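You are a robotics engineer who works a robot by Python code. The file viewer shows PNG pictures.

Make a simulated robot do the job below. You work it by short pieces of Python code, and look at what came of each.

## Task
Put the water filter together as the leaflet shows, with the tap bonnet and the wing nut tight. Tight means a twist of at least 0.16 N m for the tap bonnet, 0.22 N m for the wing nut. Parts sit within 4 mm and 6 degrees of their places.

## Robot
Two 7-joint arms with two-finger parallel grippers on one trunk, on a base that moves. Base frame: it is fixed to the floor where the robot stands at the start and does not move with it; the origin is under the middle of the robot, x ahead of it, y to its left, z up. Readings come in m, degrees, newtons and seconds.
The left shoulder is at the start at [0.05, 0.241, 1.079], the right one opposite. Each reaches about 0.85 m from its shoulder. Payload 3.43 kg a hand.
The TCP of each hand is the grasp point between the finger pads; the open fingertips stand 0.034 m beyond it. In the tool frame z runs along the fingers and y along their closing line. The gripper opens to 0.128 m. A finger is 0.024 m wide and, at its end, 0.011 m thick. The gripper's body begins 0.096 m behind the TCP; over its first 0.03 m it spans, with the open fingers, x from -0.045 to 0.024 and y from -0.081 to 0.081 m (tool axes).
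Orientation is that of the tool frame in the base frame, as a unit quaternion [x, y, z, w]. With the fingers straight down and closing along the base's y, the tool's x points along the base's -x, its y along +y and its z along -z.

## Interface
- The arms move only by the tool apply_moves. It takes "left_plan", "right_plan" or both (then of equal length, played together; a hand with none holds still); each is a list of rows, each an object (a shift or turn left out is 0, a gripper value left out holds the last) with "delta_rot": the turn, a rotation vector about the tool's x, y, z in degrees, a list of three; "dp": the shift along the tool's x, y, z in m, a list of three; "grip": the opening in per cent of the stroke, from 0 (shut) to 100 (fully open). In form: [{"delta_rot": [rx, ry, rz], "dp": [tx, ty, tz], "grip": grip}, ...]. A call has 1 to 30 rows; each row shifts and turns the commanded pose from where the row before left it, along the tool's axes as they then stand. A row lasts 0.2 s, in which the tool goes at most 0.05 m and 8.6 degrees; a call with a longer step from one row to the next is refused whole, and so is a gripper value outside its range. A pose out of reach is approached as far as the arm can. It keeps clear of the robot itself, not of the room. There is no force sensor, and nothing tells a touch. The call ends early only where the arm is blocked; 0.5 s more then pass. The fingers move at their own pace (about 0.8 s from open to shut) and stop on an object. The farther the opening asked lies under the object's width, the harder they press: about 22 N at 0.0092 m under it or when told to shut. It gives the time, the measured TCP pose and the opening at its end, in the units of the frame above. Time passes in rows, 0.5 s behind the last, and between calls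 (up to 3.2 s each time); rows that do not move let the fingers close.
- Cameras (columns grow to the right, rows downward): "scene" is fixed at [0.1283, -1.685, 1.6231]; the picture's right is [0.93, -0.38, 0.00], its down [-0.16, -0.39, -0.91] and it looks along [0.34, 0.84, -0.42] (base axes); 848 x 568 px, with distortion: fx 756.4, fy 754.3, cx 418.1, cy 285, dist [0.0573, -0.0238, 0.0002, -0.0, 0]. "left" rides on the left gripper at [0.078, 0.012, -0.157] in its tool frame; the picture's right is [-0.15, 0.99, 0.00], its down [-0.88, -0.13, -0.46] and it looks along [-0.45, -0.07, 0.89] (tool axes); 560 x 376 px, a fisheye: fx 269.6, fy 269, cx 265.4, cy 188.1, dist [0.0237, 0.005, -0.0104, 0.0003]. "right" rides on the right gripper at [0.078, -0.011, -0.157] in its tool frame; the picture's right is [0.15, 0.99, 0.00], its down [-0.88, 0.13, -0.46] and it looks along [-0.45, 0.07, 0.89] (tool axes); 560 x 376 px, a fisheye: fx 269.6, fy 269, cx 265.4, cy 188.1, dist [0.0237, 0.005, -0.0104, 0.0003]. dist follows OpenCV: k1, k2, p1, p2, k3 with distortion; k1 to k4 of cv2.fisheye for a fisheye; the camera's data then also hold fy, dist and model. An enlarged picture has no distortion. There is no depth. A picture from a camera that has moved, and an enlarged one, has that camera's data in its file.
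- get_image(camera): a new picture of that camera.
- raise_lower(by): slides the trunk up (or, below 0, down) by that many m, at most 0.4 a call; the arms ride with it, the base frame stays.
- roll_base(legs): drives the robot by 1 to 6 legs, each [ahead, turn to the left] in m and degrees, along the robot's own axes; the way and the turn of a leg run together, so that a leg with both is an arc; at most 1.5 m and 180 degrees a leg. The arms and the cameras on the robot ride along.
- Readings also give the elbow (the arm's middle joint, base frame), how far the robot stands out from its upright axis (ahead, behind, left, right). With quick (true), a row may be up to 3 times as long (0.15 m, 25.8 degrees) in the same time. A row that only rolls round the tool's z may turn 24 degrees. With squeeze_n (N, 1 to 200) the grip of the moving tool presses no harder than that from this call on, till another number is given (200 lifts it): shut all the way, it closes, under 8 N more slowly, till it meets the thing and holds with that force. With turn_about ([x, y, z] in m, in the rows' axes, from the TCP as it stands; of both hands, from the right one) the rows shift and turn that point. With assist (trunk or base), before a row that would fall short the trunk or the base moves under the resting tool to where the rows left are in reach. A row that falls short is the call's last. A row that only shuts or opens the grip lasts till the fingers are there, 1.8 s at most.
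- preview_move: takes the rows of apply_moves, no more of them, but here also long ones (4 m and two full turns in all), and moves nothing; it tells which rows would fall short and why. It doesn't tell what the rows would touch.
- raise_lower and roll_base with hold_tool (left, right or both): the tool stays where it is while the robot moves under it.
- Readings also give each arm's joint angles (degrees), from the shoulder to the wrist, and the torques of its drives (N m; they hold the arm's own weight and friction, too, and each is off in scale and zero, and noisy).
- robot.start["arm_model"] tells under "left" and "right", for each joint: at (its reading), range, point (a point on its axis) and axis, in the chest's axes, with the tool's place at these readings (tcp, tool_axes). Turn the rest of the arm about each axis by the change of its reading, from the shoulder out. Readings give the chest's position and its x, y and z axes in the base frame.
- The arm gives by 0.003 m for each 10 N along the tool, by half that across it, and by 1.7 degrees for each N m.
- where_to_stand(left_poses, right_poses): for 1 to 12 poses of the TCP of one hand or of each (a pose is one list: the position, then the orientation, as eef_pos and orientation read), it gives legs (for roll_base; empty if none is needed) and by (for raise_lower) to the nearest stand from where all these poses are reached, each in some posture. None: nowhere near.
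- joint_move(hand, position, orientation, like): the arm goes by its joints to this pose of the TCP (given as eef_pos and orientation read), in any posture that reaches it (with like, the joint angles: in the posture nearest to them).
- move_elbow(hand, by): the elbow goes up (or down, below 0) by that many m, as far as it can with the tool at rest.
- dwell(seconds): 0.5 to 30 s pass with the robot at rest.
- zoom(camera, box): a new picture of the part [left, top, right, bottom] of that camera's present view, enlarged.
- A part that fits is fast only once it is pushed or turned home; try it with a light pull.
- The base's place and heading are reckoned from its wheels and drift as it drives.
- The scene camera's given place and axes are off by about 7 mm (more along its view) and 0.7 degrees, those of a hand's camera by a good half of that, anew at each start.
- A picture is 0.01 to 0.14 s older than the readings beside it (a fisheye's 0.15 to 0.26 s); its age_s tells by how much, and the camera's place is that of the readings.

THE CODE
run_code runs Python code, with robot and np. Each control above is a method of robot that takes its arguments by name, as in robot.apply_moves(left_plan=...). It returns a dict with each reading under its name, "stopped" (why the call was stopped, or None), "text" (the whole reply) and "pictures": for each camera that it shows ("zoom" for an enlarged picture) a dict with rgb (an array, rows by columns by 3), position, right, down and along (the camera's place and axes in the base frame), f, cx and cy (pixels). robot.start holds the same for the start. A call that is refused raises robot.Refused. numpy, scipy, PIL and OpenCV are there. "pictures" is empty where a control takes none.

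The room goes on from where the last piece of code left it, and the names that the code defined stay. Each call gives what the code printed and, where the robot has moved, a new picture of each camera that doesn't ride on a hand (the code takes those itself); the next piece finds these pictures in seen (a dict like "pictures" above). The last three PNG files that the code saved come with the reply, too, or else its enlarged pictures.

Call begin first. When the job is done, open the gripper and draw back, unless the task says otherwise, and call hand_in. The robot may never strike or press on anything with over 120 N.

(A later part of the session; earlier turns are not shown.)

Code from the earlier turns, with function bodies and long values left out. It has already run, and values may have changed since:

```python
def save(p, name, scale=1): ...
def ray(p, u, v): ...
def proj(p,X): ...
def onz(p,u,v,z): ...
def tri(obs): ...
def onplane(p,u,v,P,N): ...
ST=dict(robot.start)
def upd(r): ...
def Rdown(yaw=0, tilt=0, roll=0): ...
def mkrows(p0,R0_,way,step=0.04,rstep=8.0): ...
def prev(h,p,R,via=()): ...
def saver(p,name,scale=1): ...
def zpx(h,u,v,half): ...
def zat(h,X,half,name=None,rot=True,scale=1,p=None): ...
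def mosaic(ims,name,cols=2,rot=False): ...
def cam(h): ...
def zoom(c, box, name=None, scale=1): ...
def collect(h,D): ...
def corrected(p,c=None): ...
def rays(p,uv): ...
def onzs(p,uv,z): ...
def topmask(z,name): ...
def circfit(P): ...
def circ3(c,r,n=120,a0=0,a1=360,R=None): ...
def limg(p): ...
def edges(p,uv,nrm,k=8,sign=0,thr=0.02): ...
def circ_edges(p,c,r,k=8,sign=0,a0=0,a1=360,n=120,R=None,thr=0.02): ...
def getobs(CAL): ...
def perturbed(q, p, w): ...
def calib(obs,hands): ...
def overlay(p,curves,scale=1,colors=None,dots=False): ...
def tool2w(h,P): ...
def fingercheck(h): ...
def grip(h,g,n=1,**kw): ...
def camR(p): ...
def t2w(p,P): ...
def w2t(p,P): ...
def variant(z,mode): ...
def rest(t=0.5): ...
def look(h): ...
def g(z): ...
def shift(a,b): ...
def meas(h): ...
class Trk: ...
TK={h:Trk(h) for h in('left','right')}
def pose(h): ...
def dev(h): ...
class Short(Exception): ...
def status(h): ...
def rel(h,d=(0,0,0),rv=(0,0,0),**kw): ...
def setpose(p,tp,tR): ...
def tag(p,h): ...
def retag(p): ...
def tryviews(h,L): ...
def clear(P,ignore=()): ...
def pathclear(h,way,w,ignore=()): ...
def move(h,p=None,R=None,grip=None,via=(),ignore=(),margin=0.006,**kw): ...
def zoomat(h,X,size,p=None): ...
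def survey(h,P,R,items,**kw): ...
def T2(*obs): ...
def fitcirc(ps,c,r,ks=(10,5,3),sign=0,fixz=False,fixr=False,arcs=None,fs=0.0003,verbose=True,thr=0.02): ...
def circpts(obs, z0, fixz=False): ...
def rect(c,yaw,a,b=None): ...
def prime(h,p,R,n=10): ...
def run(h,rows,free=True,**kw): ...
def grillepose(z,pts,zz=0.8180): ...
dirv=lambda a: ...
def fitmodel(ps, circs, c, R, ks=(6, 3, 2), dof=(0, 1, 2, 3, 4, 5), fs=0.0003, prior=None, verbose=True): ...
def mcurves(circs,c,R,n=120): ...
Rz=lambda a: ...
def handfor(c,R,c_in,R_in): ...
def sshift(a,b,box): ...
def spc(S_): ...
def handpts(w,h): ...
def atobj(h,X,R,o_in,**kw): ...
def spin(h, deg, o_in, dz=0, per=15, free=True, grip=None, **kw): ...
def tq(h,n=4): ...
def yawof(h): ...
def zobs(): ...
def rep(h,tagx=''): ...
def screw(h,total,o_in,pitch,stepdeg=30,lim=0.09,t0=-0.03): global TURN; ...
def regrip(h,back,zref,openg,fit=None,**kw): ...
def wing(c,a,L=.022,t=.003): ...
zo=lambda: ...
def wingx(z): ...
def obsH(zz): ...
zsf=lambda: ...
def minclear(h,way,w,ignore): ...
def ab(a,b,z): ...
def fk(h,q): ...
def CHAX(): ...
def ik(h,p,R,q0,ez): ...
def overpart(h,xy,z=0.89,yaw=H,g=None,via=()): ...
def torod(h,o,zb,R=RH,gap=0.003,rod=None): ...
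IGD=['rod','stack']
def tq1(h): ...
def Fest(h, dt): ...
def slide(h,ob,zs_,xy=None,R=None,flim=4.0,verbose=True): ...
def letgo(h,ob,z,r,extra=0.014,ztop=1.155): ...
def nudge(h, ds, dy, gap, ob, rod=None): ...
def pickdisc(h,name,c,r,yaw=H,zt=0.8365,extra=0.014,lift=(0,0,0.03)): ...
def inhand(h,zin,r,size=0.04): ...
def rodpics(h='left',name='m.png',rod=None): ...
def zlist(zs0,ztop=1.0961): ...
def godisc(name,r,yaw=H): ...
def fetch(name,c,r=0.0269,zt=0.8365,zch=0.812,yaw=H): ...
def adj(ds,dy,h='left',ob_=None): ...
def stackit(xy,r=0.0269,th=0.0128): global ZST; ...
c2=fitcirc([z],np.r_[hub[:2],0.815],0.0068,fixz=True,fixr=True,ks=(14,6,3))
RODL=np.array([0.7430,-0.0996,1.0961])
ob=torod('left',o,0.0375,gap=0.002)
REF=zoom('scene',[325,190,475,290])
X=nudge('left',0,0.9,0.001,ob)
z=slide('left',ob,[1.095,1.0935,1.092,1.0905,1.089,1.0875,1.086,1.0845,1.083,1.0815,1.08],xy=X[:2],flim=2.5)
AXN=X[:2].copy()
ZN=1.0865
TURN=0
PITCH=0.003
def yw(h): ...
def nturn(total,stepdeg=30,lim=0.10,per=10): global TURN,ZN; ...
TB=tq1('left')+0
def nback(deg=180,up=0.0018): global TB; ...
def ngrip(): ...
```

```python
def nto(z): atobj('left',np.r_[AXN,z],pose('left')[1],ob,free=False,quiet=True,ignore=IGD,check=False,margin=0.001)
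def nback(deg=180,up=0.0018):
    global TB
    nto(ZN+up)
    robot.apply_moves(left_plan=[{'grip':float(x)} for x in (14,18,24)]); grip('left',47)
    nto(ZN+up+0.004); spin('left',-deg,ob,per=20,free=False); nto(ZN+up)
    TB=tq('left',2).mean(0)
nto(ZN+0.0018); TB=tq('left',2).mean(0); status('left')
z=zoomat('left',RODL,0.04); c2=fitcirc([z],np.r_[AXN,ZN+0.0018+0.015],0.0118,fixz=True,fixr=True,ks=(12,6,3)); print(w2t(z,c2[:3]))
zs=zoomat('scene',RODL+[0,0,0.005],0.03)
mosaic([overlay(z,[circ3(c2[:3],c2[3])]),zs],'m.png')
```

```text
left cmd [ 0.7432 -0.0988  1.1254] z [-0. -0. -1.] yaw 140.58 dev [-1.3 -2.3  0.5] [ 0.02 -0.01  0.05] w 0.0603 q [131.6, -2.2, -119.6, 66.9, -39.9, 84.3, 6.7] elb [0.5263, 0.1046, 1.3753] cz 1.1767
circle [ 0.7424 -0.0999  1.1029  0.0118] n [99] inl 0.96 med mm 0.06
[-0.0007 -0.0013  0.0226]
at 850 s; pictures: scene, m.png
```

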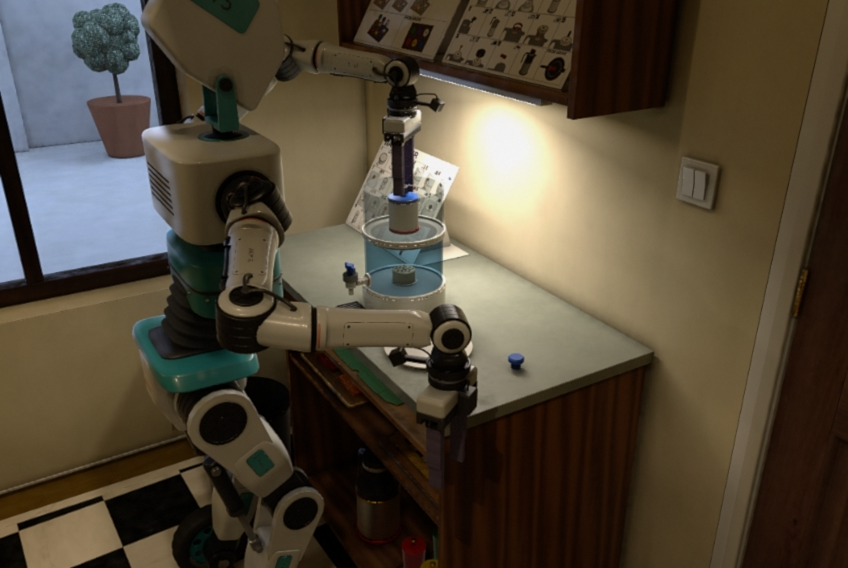

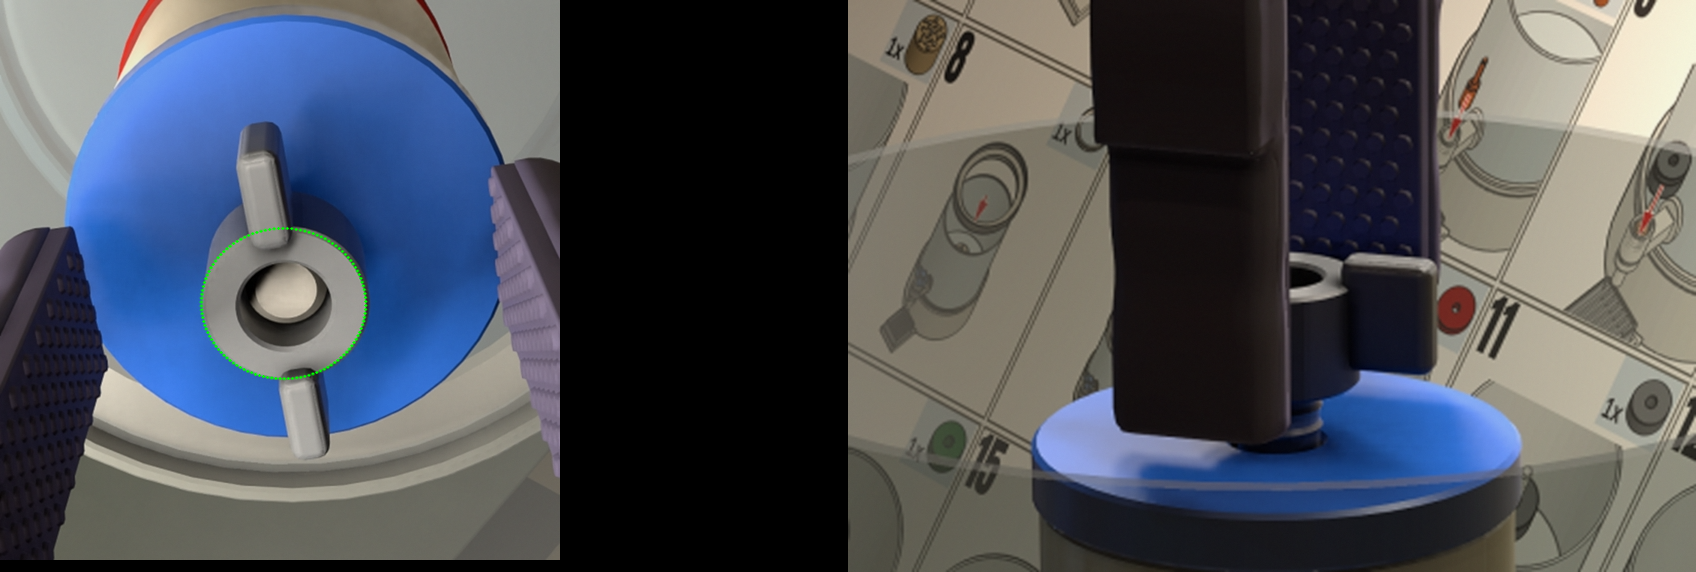

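```python
def hubpos(show=None):
    z=zoomat('left',RODL,0.04); c2=fitcirc([z],np.r_[AXN,ZN+0.0018+0.015],0.0118,fixz=True,fixr=True,ks=(14,6,3),verbose=False)
    e=w2t(z,c2[:3])-np.array([ob[0],ob[1],0]); e[2]=0; ew=pose('left')[1].apply(e)
    print('hub err tool',(e*1000).round(1)[:2],'world',(ew*1000).round(1)[:2])
    if show: mosaic([overlay(z,[circ3(c2[:3],c2[3])]),zoomat('scene',RODL+[0,0,0.0],0.03)],show)
    return ew[:2]
nto(ZN+0.012)
r=upd(robot.move_elbow(hand='left',by=-0.06)); status('left')
nto(ZN+0.006); nto(ZN+0.0018); rest(); status('left'); e=hubpos('m.png')
```

```text
left cmd [ 0.7432 -0.0988  1.1356] z [-0. -0. -1.] yaw 140.58 dev [-2.7 -0.8 -1.6] [ 0.02 -0.01  0.05] w 0.0603 q [118.0, 2.3, -95.3, 65.8, -62.7, 97.7, 15.9] elb [0.5589, 0.1359, 1.3236] cz 1.1767
left cmd [ 0.7432 -0.0988  1.1254] z [-0. -0. -1.] yaw 140.58 dev [-1.3 -0.5  1.1] [ 0.02 -0.01  0.05] w 0.0603 q [117.3, 2.6, -95.8, 67.1, -63.1, 96.5, 16.4] elb [0.5612, 0.1354, 1.3171] cz 1.1767
hub err tool [-0.5 -0.9] world [0.2 1. ]
at 853 s; pictures: scene, m.png
```

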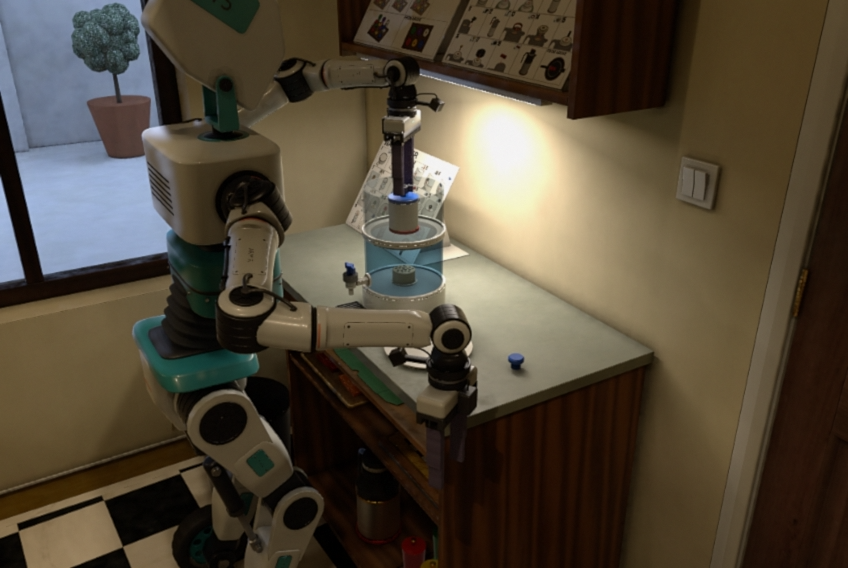

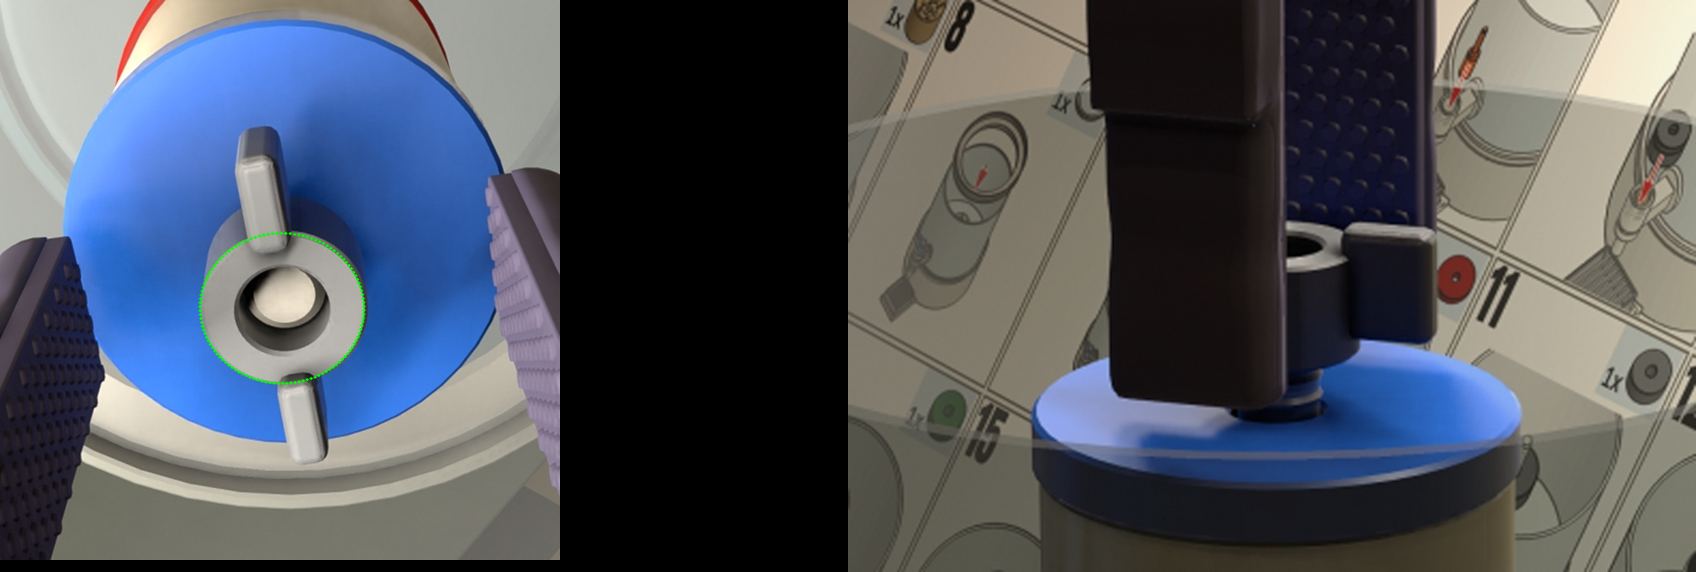

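```python
AXN=AXN+e*0.8
nto(ZN+0.006); nto(ZN+0.0018); TB=tq('left',2).mean(0); e=hubpos()
ngrip(); nto(ZN+0.0005); ZN+=0.0005
print(nturn(165,27.5)); status('left')
zl,zs=rodpics()
```

```text
hub err tool [0.1 0.2] world [-0.1 -0.2]
grip 0.0234 F [-0.1  0.1  0.1] t7 -0.02
75.5 yaw 113 t7 -0.08 F [ 0.6 -0.2  2.6] dev [-0.4 -0.7  1.1] [-0.09  0.05 -0.08]
103.0 yaw 86 t7 -0.09 F [1.1 0.1 2.5] dev [-0.2 -0.8  1.1] [ 0.   -0.02 -0.04]
130.5 yaw 58 t7 -0.10 F [ 3.9 -1.   2.8] dev [-0.4 -0.8  1.1] [-0.21 -0.13  0.07]
158.0 yaw 31 t7 -0.10 F [ 1.1 -0.1  2.2] dev [-0.7 -1.   0.9] [-0.13 -0.04 -0.2 ]
185.5 yaw 3 t7 -0.10 F [ 3.7 -1.   2.5] dev [-0.9 -1.1  0.8] [-0.13 -0.12 -0.11]
213.0 yaw -24 t7 -0.11 F [ 3.7 -0.2  2.9] dev [-1.  -1.2  0.9] [-0.02  0.01 -0.07]
False
left cmd [ 0.7437 -0.0978  1.1227] z [ 0.  0. -1.] yaw -24.42 dev [-1.  -1.2  0.9] [-0.02  0.01 -0.07] w 0.0234 q [109.8, 2.8, -84.7, 67.4, -73.7, 103.0, -145.8] elb [0.5764, 0.1367, 1.2856] cz 1.1801
at 864 s; pictures: scene, m.png
```

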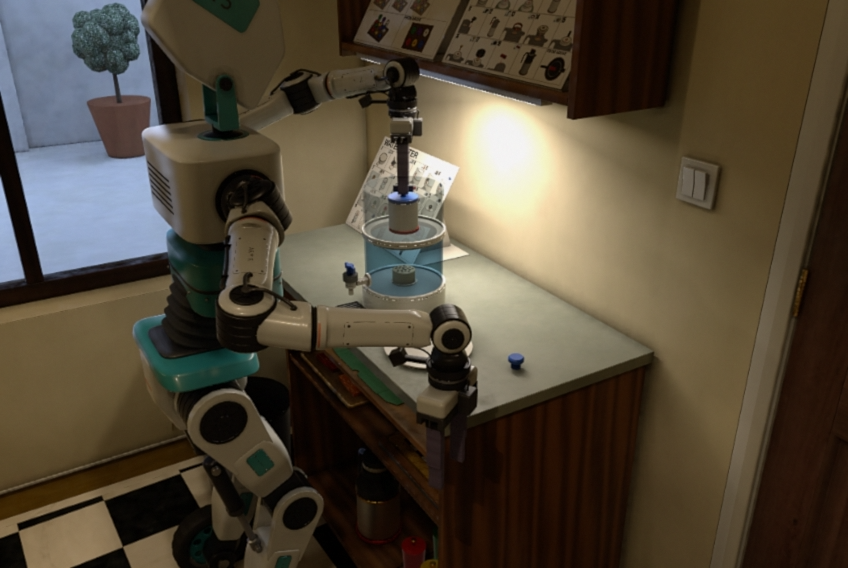

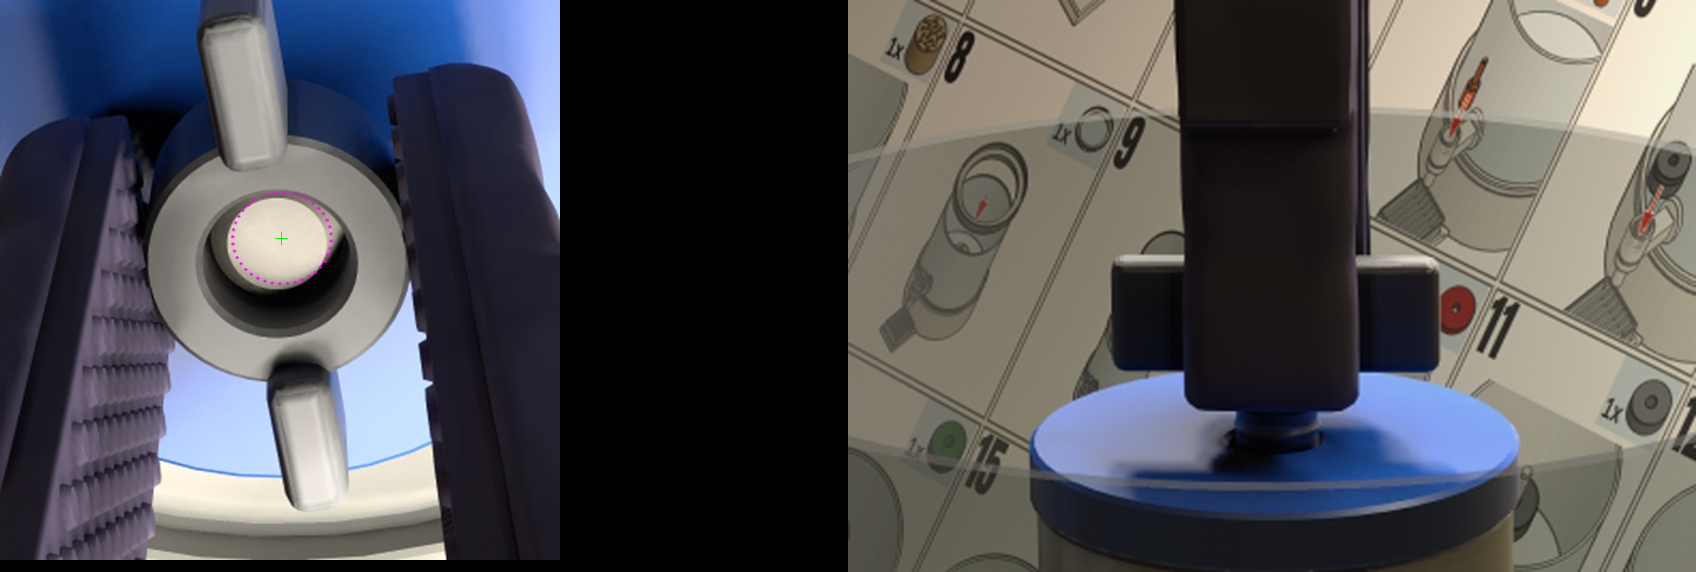

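```python
def cycle(back,stroke):
    global AXN,TB,ZN
    nback(back,up=0.0013)
    e=hubpos_()
    if np.linalg.norm(e)>0.0025: print('big err'); return True
    if np.linalg.norm(e)>0.0004:
        AXN=AXN+0.7*e; nto(ZN+0.0055); nto(ZN+0.0013); TB=tq('left',2).mean(0)
    ngrip(); nto(ZN)
    return nturn(stroke,22.5,lim=0.115)
def hubpos_():
    z=zoomat('left',RODL,0.04); p,R=pose('left'); zt=t2w(z,np.array([0,0,0.0225]))[2]
    c2=fitcirc([z],np.r_[t2w(z,np.array([0,0,0.0225]))[:2],zt],0.0118,fixz=True,fixr=True,ks=(14,6,3),verbose=False)
    e=w2t(z,c2[:3])-np.array([ob[0],ob[1],0]); e[2]=0; ew=R.apply(e)
    print('hub err tool',(e*1000).round(1)[:2],'world',(ew*1000).round(1)[:2],'elb',ST['left_elbow']); return ew[:2]
st=cycle(172,180)
if not st: st=cycle(180,180)
print(st,ZN); zl,zs=rodpics()
```

```text
CLEARANCE {'cabinet': -0.0005}
Traceback (most recent call last):
  File "code153", line 6, in nback
    nto(ZN+up+0.004); spin('left',-deg,ob,per=20,free=False); nto(ZN+up)
                                                              ~~~^^^^^^^
  File "code153", line 1, in nto
    def nto(z): atobj('left',np.r_[AXN,z],pose('left')[1],ob,free=False,quiet=True,ignore=IGD,check=False,margin=0.001)
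                ~~~~~^^^^^^^^^^^^^^^^^^^^^^^^^^^^^^^^^^^^^^^^^^^^^^^^^^^^^^^^^^^^^^^^^^^^^^^^^^^^^^^^^^^^^^^^^^^^^^^^^^
  File "code68", line 2, in atobj
    def atobj(h,X,R,o_in,**kw): return move(h,np.array(X)-R.apply(o_in),R,**kw)
                                       ~~~~^^^^^^^^^^^^^^^^^^^^^^^^^^^^^^^^^^^^
  File "code27", line 45, in move
    if bad: print('CLEARANCE',bad); raise Short()
                                    ^^^^^^^^^^^^^
Short
at 869 s; pictures: scene
```

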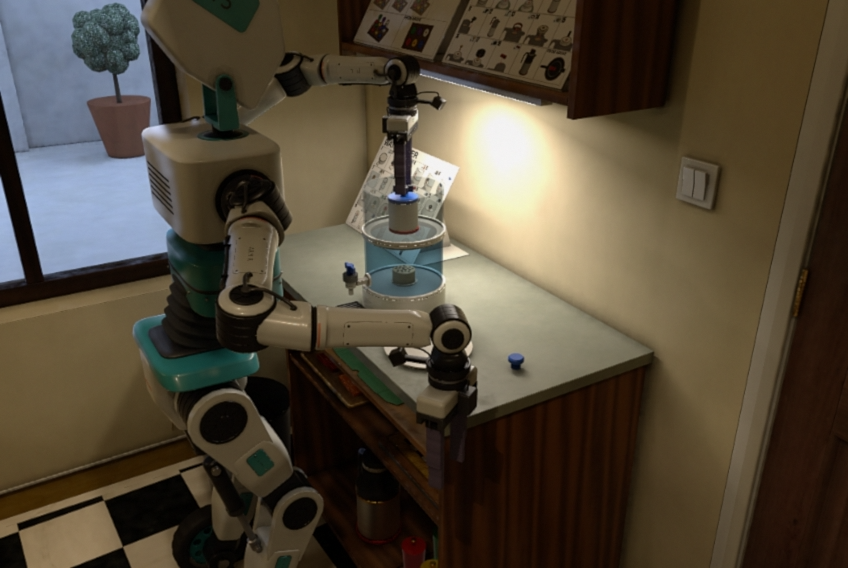

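```python
status('left')
def nto(z): atobj('left',np.r_[AXN,z],pose('left')[1],ob,free=False,quiet=True,ignore=IGD,check=False,margin=-0.003)
def cycle(back,stroke,skipback=False):
    global AXN,TB,ZN
    if not skipback: nback(back,up=0.0013)
    e=hubpos_()
    if np.linalg.norm(e)>0.0025: print('big err'); return True
    if np.linalg.norm(e)>0.0004:
        AXN=AXN+0.7*e; nto(ZN+0.0055); nto(ZN+0.0013); TB=tq('left',2).mean(0)
    ngrip(); nto(ZN)
    return nturn(stroke,22.5,lim=0.115)
nto(ZN+0.0013); TB=tq('left',2).mean(0)
st=cycle(0,180,True)
if not st: st=cycle(180,180)
print(st,ZN); zl,zs=rodpics()
```

```text
left cmd [ 0.7433 -0.098   1.128 ] z [-0. -0. -1.] yaw 147.58 dev [-1.2 -0.4  0.7] [ 0.    0.35 -0.1 ] w 0.0598 q [120.4, 2.1, -101.1, 66.6, -58.0, 93.9, 21.3] elb [0.5521, 0.133, 1.3357] cz 1.1803
hub err tool [-0.2 -0. ] world [-0.1  0.1] elb [0.5553, 0.1329, 1.333]
grip 0.0226 F [0.  0.1 0. ] t7 -0.03
235.5 yaw 125 t7 -0.08 F [0.1 0.1 3.9] dev [-0.5 -0.5  1.7] [-0.04  0.14 -0.11]
258.0 yaw 103 t7 -0.09 F [ 0.2 -0.7  3.7] dev [-0.5 -0.6  1.6] [ 0.01 -0.02  0.17]
280.5 yaw 80 t7 -0.08 F [1.6 1.8 3.5] dev [-0.6 -0.7  1.6] [ 0.23 -0.12 -0.06]
303.0 yaw 58 t7 -0.09 F [0.6 0.2 3.2] dev [-0.6 -0.7  1.6] [ 0.15 -0.06 -0.1 ]
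325.5 yaw 35 t7 -0.10 F [0.5 0.4 3.5] dev [-1.2 -1.3  0.1] [ 0.02 -0.12  0.08]
348.0 yaw 13 t7 -0.08 F [3.  3.  5.8] dev [-1.4 -1.4 -0. ] [-0.11 -0.25  0.16]
370.5 yaw -10 t7 -0.11 F [2.2 3.3 5.7] dev [-1.1 -1.5  0.7] [ 0.18 -0.36  0.27]
393.0 yaw -32 t7 -0.11 F [1.9 2.3 3.8] dev [-1.  -1.4  0.6] [0.13 0.09 0.01]
hub err tool [-1.  -1.2] world [-0.2  1.6] elb [0.5566, 0.1359, 1.3289]
grip 0.0225 F [-0.1 -0.2 -0.5] t7 -0.01
415.5 yaw 125 t7 -0.10 F [1.3 0.8 2.2] dev [-1.4 -2.4 -1. ] [0.02 0.24 0.15]
438.0 yaw 103 t7 -0.08 F [1.4 0.5 4. ] dev [-1.2 -2.2 -1.2] [0.08 0.07 0.08]
460.5 yaw 80 t7 -0.11 F [4.2 2.3 4.3] dev [-1.  -2.1 -0.4] [ 0.15 -0.19  0.26]
483.0 yaw 58 t7 -0.08 F [4.  1.1 1.7] dev [-0.9 -2.6 -0.5] [ 0.15 -0.06  0.21]
505.5 yaw 35 t7 -0.11 F [1.9 1.1 2. ] dev [-2.1 -3.9 -0.5] [-0.38 -0.01  0.08]
528.0 yaw 13 t7 -0.10 F [ 4.7 -0.3  3.7] dev [-2.6 -3.9 -0.5] [-0.25 -0.03  0.16]
550.5 yaw -10 t7 -0.11 F [1.9 0.8 3.5] dev [-2.6 -4.  -0.5] [-0.01  0.12  0.16]
573.0 yaw -32 t7 -0.10 F [2.9 0.8 3.7] dev [-1.9 -2.8 -0.5] [0.27 0.16 0.01]
False 1.0822249999999995
at 901 s; pictures: scene, m.png
```

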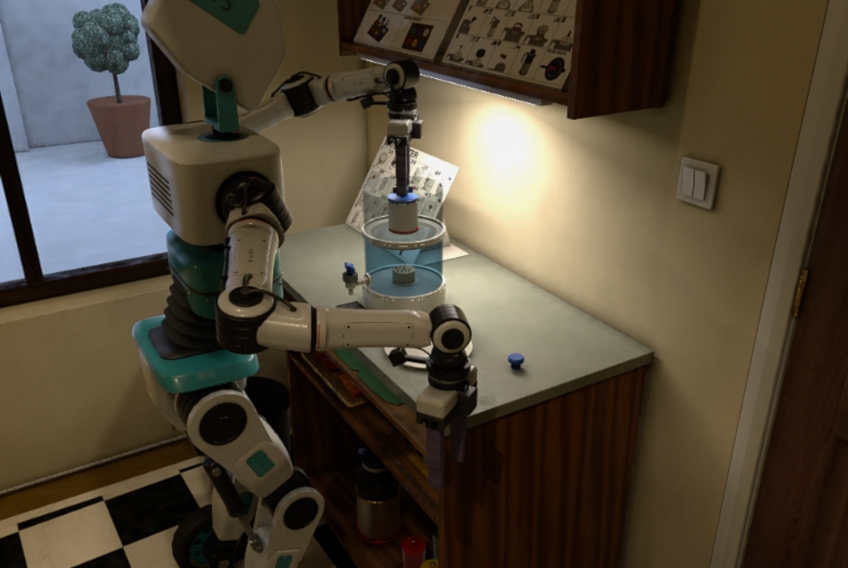

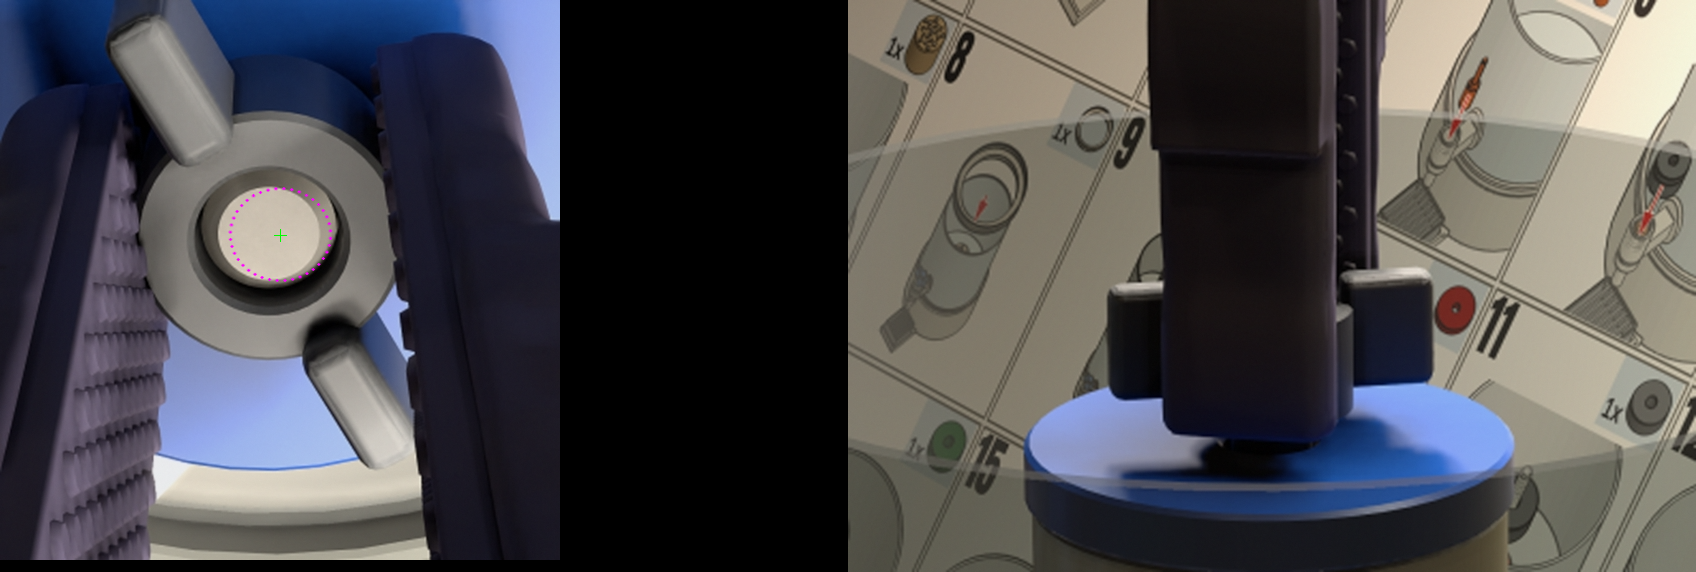

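```python
nto(ZN+0.0013)
robot.apply_moves(left_plan=[{'grip':float(x)} for x in (14,18,24)]); grip('left',47)
rest(); NOW=zoom('scene',[325,190,475,290])
def cmpref(NOW):
    for n,b in dict(tap=(95,405,190,530),stone=(375,425,520,545),collarL=(203,190,260,300),collarR=(640,190,686,290),red=(355,205,535,255),baseR=(630,470,690,545),leaflet=(130,80,200,200)).items():
        print(n,sshift(REF,NOW,b))
cmpref(NOW); print('mm/px',200/473)
status('left'); e=hubpos_()
mosaic([REF,NOW],'m.png')
```

```text
tap (array([-1. ,  0.1], dtype=float32), 1.0)
stone (array([-0.8,  0.2], dtype=float32), 1.0)
collarL (array([-1.4,  0.2], dtype=float32), 0.99)
collarR (array([-1.2,  0.2], dtype=float32), 0.99)
red (array([-2.9,  0.1], dtype=float32), 1.0)
baseR (array([-0.4, -0.1], dtype=float32), 1.0)
leaflet (array([-0., -0.], dtype=float32), 1.0)
mm/px 0.42283298097251587
left cmd [ 0.7436 -0.0967  1.121 ] z [ 0.  0. -1.] yaw -32.42 dev [-1.8 -3.1 -1.8] [ 0.08  0.34 -0.1 ] w 0.0607 q [109.0, 2.9, -83.8, 67.8, -74.6, 103.6, -153.5] elb [0.5755, 0.1401, 1.2803] cz 1.1769
hub err tool [-1.5 -0.2] world [ 1.1 -1. ] elb [0.5755, 0.1401, 1.2803]
at 904 s; pictures: scene, m.png
```

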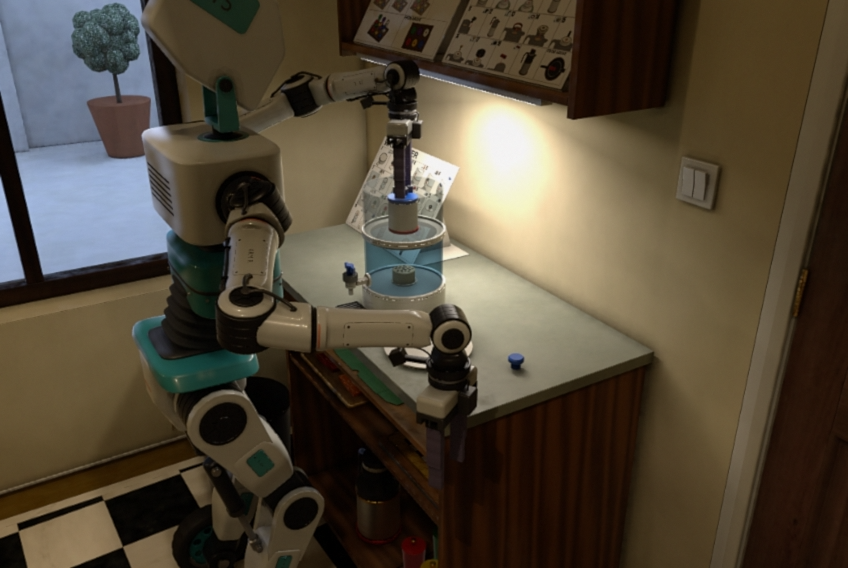

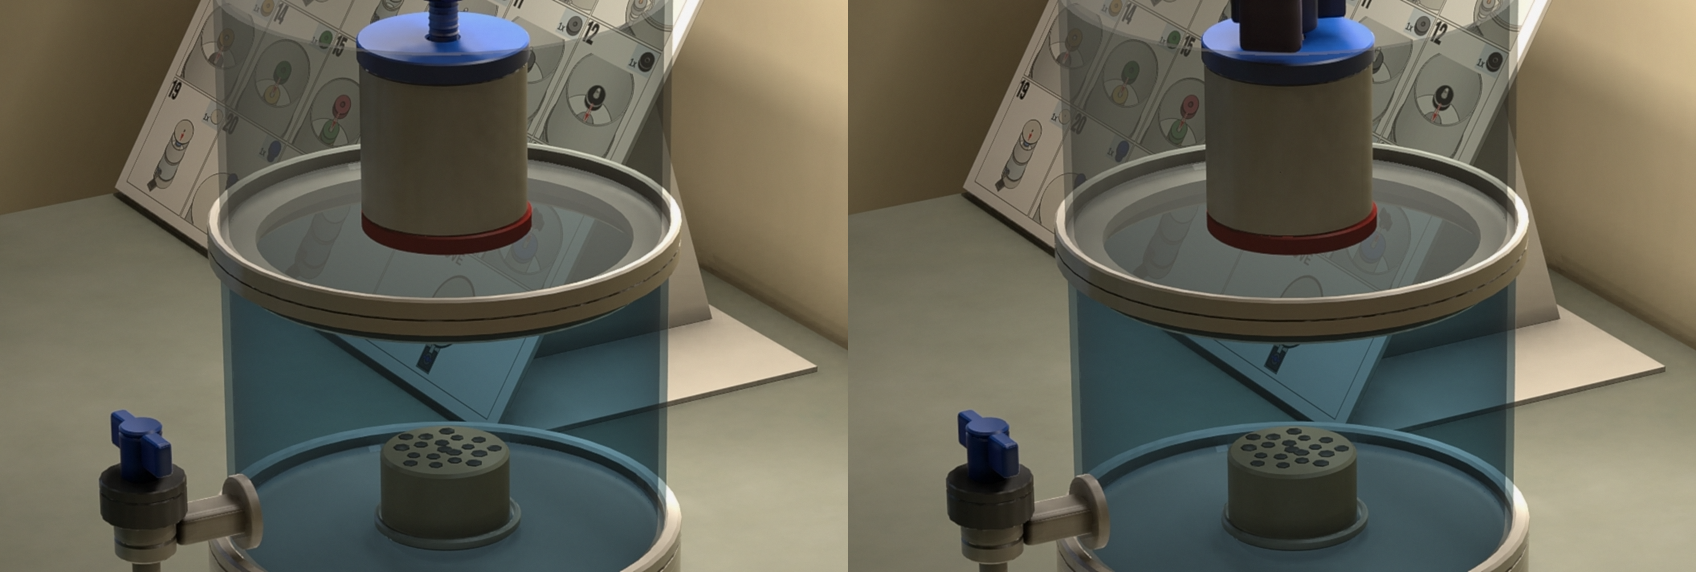

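```python
def retrack(h='left'):
    global AXN,ZN
    # average several fresh readings (small up/down moves) into a new tracker, and carry the targets over
    p0,R0_=pose(h); TK[h].reset(); T=TK[h]
    for dz in (-0.004,-0.004,0.004,-0.004,0.004,0.004):
        run(h,[{'dp':[0,0,dz]}],free=True)
    p1,R1=pose(h); print('retrack shift',((p1-p0)*1000).round(1),(R1*R0_.inv()).as_rotvec(degrees=True).round(2)); return p1-p0
d=retrack(); AXN=AXN+d[:2]; print(AXN, ZN)
def nto(z): atobj('left',np.r_[AXN,z],Rdown(yw('left')),ob,free=False,quiet=True,ignore=IGD,check=False,margin=-0.003)
def nturn(total,stepdeg=30,lim=0.10,per=10,gain=0.00012):
    global TURN,ZN,AXN
    done=0; F=np.zeros(3)
    while done<total-1e-6:
        d=min(stepdeg,total-done); p,R=pose('left'); n=max(1,int(np.ceil(d/per-1e-9))); rows=[]
        sh=np.r_[gain*np.clip(F[:2],-4,4),-PITCH*d/360+0.0001*np.clip(F[2]-FPUSH,-3,3)*(done>0)]
        X0=p+R.apply(ob); R0_=R
        for i in range(1,n+1):
            R1=Rz(-d*i/n)*R0_; p1=X0+sh*i/n-R1.apply(ob)
            rows.append({'dp':[float(a) for a in R.inv().apply(p1-p)],'delta_rot':[float(a) for a in (R.inv()*R1).as_rotvec(degrees=True)]}); p,R=p1,R1
        run('left',rows,free=False); done+=d; TURN+=d; AXN=AXN+sh[:2]; ZN+=sh[2]
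        t=tq1('left'); F=Fest('left',t-TB)
        print(TURN,'yaw %.0f'%yw('left'),'t7 %.2f'%t[6],'F',F.round(1),'dev',*dev('left'))
        if np.hypot(F[0],F[1])>7 or abs(F[2])>FPUSH+9: print('force'); return True
        if abs(t[6]+0.03)>lim*0.8:
            t7=tq('left',2)[:,6].mean()
            if abs(t7+0.03)>lim: print('torque rising',t7); return True
    return False
FPUSH=3.0
def cycle(back,stroke,step=30):
    global AXN,TB,ZN
    nto(ZN+0.0013)
    if ST['left_width']<0.04: robot.apply_moves(left_plan=[{'grip':float(x)} for x in (14,18,24)]); grip('left',47)
    nto(ZN+0.0053); spin('left',-back,ob,per=20,free=False); nto(ZN+0.0013); rest()
    e=hubpos_()
    if np.linalg.norm(e)>0.004: print('big err'); return True
    if np.linalg.norm(e)>0.0004:
        AXN=AXN+0.9*e; nto(ZN+0.0055); nto(ZN+0.0013)
    TB=tq('left',2).mean(0)
    ngrip(); nto(ZN)
    return nturn(stroke,step,lim=0.115)
ZN=1.0820
st=cycle(180,180); print(st,ZN,AXN)
zl,zs=rodpics(); cmpref(zoom('scene',[325,190,475,290]))
```

```text
retrack shift [-1.9 -2.7 -2. ] [ 0.08  0.34 -0.1 ]
[ 0.7414 -0.0995] 1.0822249999999995
hub err tool [-0.3 -0.4] world [-0.   0.5] elb [0.5542, 0.1335, 1.3287]
grip 0.0214 F [-0.   0.2  0.1] t7 -0.04
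603.0 yaw 117 t7 -0.10 F [1.2 2.3 5.2] dev [-0.3 -0.1  0.9] [ 0.08 -0.31  0.26]
633.0 yaw 87 t7 -0.08 F [ 0.8 -1.   2. ] dev [ 0.  -0.2  0.7] [-0.09 -0.4   0.25]
663.0 yaw 57 t7 -0.10 F [ 1.4 -0.4  2. ] dev [1.4 0.1 0. ] [-0.35 -0.32  0.16]
693.0 yaw 27 t7 -0.09 F [ 1.8 -0.2  2. ] dev [ 1.5 -0.2  0.2] [-0.31 -0.19  0.06]
723.0 yaw -3 t7 -0.09 F [ 1.4 -1.7  3.8] dev [ 0.5 -0.   1.2] [-0.46 -0.22 -0.  ]
753.0 yaw -33 t7 -0.11 F [ 0.9 -2.6  2.1] dev [ 0.1 -0.3  1.2] [-0.43 -0.23 -0.11]
False 1.0804893346990514 [ 0.7422 -0.0992]
tap (array([-1.2,  0.1], dtype=float32), 1.0)
stone (array([-0.9,  0.2], dtype=float32), 1.0)
collarL (array([-1.5,  0.3], dtype=float32), 0.99)
collarR (array([-1.3,  0.2], dtype=float32), 0.99)
red (array([-3.1,  0.1], dtype=float32), 1.0)
baseR (array([-0.5, -0.1], dtype=float32), 1.0)
leaflet (array([-0., -0.], dtype=float32), 1.0)
at 922 s; pictures: scene, m.png
```

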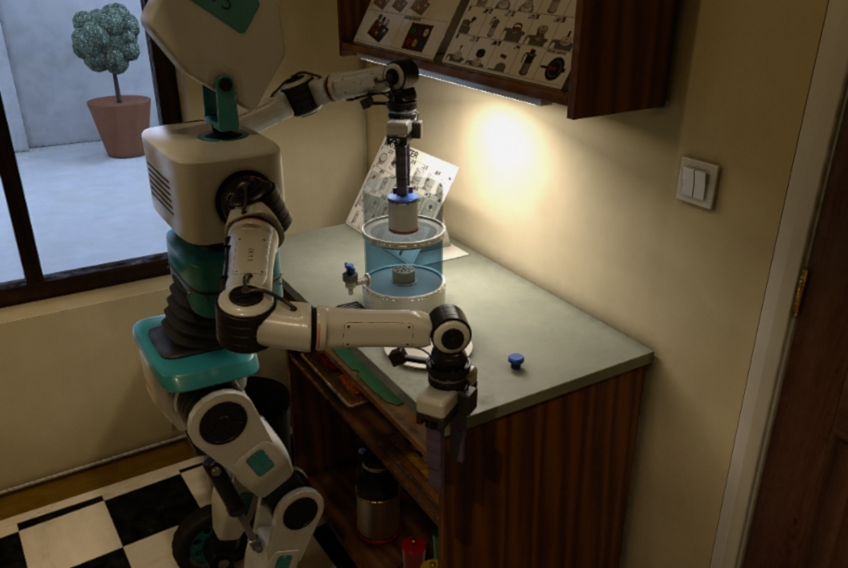

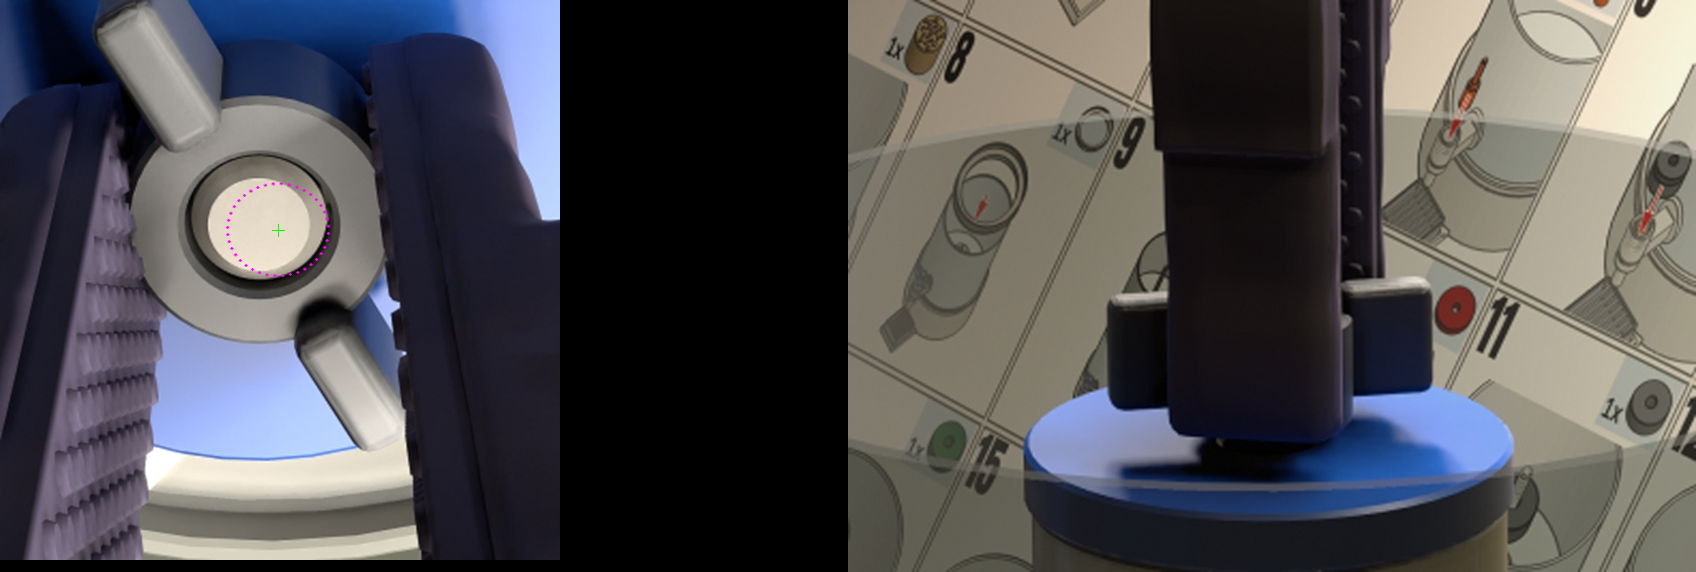

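```python
st=cycle(180,180); print(st,ZN,AXN)
if not st: st=cycle(180,180,step=15); print(st,ZN,AXN)
zl,zs=rodpics(); cmpref(zoom('scene',[325,190,475,290]))
```

```text
hub err tool [-1.  -0.2] world [-0.7  0.7] elb [0.554, 0.1363, 1.3299]
grip 0.0214 F [0.  0.1 0.1] t7 -0.01
783.0 yaw 117 t7 -0.08 F [0.2 0.3 3. ] dev [-0.3 -1.1  1.9] [-0.28 -0.23  0.  ]
813.0 yaw 87 t7 -0.11 F [0.3 0.6 3.2] dev [ 0.  -1.1  1.9] [-0.33 -0.15 -0.07]
843.0 yaw 57 t7 -0.09 F [0.7 0.1 2.9] dev [ 0.1 -0.4  1.2] [-0.16  0.05  0.32]
873.0 yaw 27 t7 -0.12 F [ 0.9 -0.   4.6] dev [ 0.2 -0.6  1.3] [-0.25  0.06  0.06]
903.0 yaw -3 t7 -0.10 F [ 2.1 -2.8  2.2] dev [-0.2 -0.7  1.1] [-0.46 -0.1   0.46]
933.0 yaw -33 t7 -0.09 F [-0.4 -2.2  1.9] dev [-1.5 -1.   1.7] [-0.28 -0.16 -0.11]
False 1.0790692890640368 [ 0.7421 -0.0988]
hub err tool [-0.7  0.2] world [-0.7  0.2] elb [0.5527, 0.1375, 1.328]
grip 0.0216 F [-0.1  0.   0.2] t7 -0.03
948.0 yaw 132 t7 -0.11 F [0.3 0.2 3.9] dev [1.  0.  1.8] [-0.2  -0.16 -0.02]
963.0 yaw 117 t7 -0.11 F [ 0.6 -0.3  3.2] dev [ 0.9 -0.1  1.6] [-0.37 -0.17  0.1 ]
978.0 yaw 102 t7 -0.12 F [0.7 0.1 3.4] dev [ 1.  -0.1  1.6] [-0.39 -0.12 -0.14]
993.0 yaw 87 t7 -0.09 F [ 0.8 -0.2  1.9] dev [ 0.  -1.8  0.4] [-0.16  0.   -0.07]
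1008.0 yaw 72 t7 -0.10 F [ 0.6 -0.1  2.4] dev [-0.1 -1.8  0.5] [-0.25 -0.04 -0.14]
1023.0 yaw 57 t7 -0.10 F [ 0.7 -0.   2.4] dev [-0.1 -1.8  0.5] [-0.21  0.15 -0.09]
1038.0 yaw 42 t7 -0.11 F [1.  0.1 2.1] dev [-0.3 -1.8  0.6] [-0.32 -0.12 -0.13]
1053.0 yaw 27 t7 -0.10 F [-1.  1.  4.] dev [-0.4 -1.9  0.7] [-0.25  0.06 -0.19]
1068.0 yaw 12 t7 -0.09 F [-2.4 -0.5  1.4] dev [-0.4 -0.9  1.8] [-0.34 -0.04 -0.31]
1083.0 yaw -3 t7 -0.07 F [ 0.1 -2.2  4.3] dev [-0.2 -0.9  2. ] [-0.34  0.01 -0.12]
1098.0 yaw -18 t7 -0.09 F [-0.4 -2.   2. ] dev [-0.3 -0.6  1.9] [-0.21  0.15  0.03]
1113.0 yaw -33 t7 -0.27 F [-0.4  1.3  1.9] dev [0.1 0.3 0.6] [-0.11  0.03  0.36]
torque rising -0.215
True 1.0773716316511128 [ 0.7416 -0.099 ]
tap (array([-1.4, -0.1], dtype=float32), 1.0)
stone (array([-0.9,  0.1], dtype=float32), 1.0)
collarL (array([-1.2,  0.1], dtype=float32), 1.0)
collarR (array([-1.1,  0.2], dtype=float32), 1.0)
red (array([-2. , -0.3], dtype=float32), 1.0)
baseR (array([-0.5, -0.1], dtype=float32), 1.0)
leaflet (array([-0., -0.], dtype=float32), 1.0)
at 959 s; pictures: scene, m.png
```

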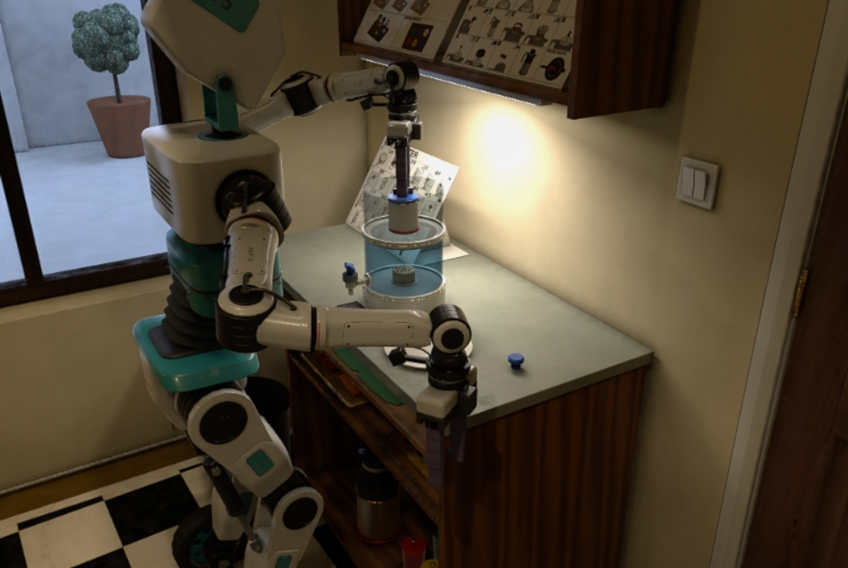

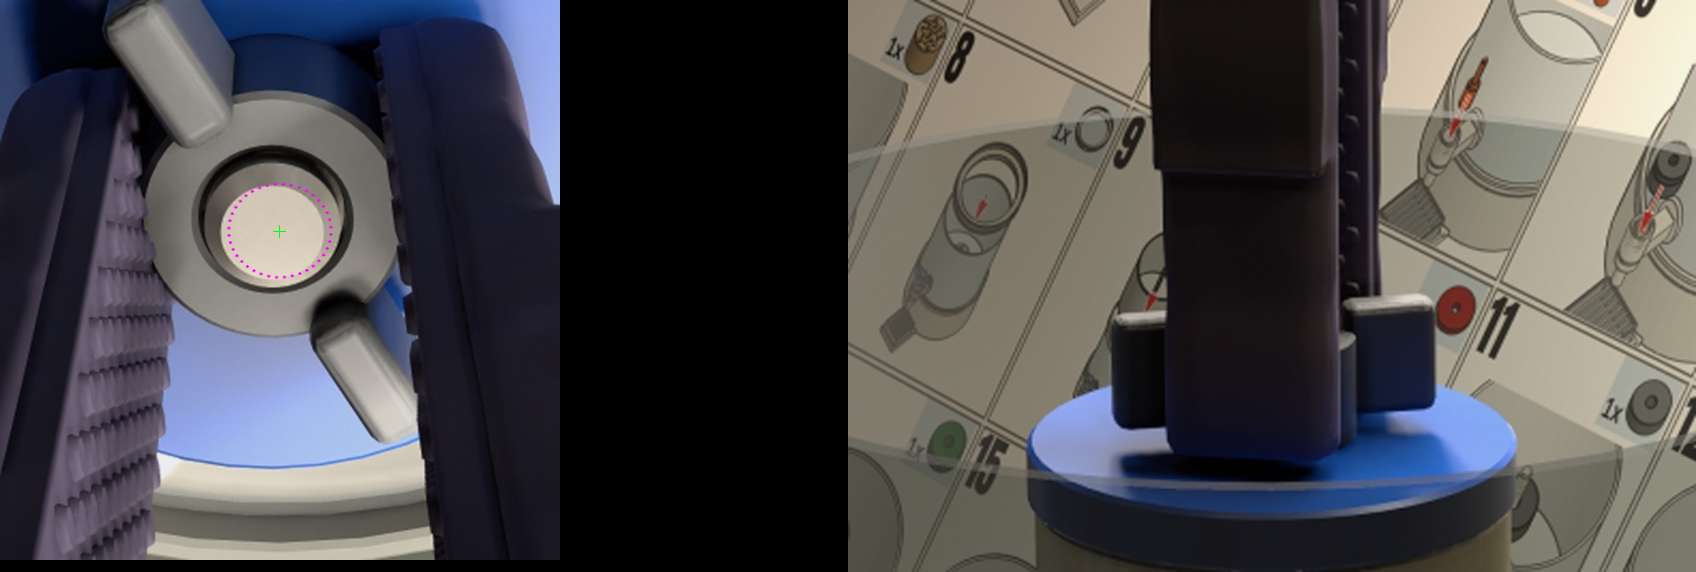

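```python
spin('left',-1,ob,free=False)
nto(ZN+0.0015)
robot.apply_moves(left_plan=[{'grip':float(x)} for x in (14,18,24)]); grip('left',47)
nto(ZN+0.007)
d=retrack(); AXN=AXN+d[:2]
spin('left',-(80-yw('left')),ob,per=20,free=False); nto(1.0805); rest(); status('left')
z=zoomat('left',RODL,0.04); zs=zoomat('scene',RODL+[0,0,-0.005],0.03); e=hubpos_()
mosaic([z,zs],'m.png')
```

```text
retrack shift [ 0.1 -1.  -0.1] [-0.28 -0.02  0.02]
left cmd [ 0.7415 -0.0999  1.118 ] z [ 0.  0. -1.] yaw 80.00 dev [-0.8  0.7 -0.5] [ 0.29 -0.35 -0.14] w 0.0606 q [114.7, 3.2, -93.2, 68.7, -66.7, 97.3, -42.6] elb [0.5649, 0.1412, 1.3056] cz 1.178
hub err tool [ 0.4 -0.3] world [ 0.2 -0.4] elb [0.5649, 0.1412, 1.3056]
at 969 s; pictures: scene, m.png
```

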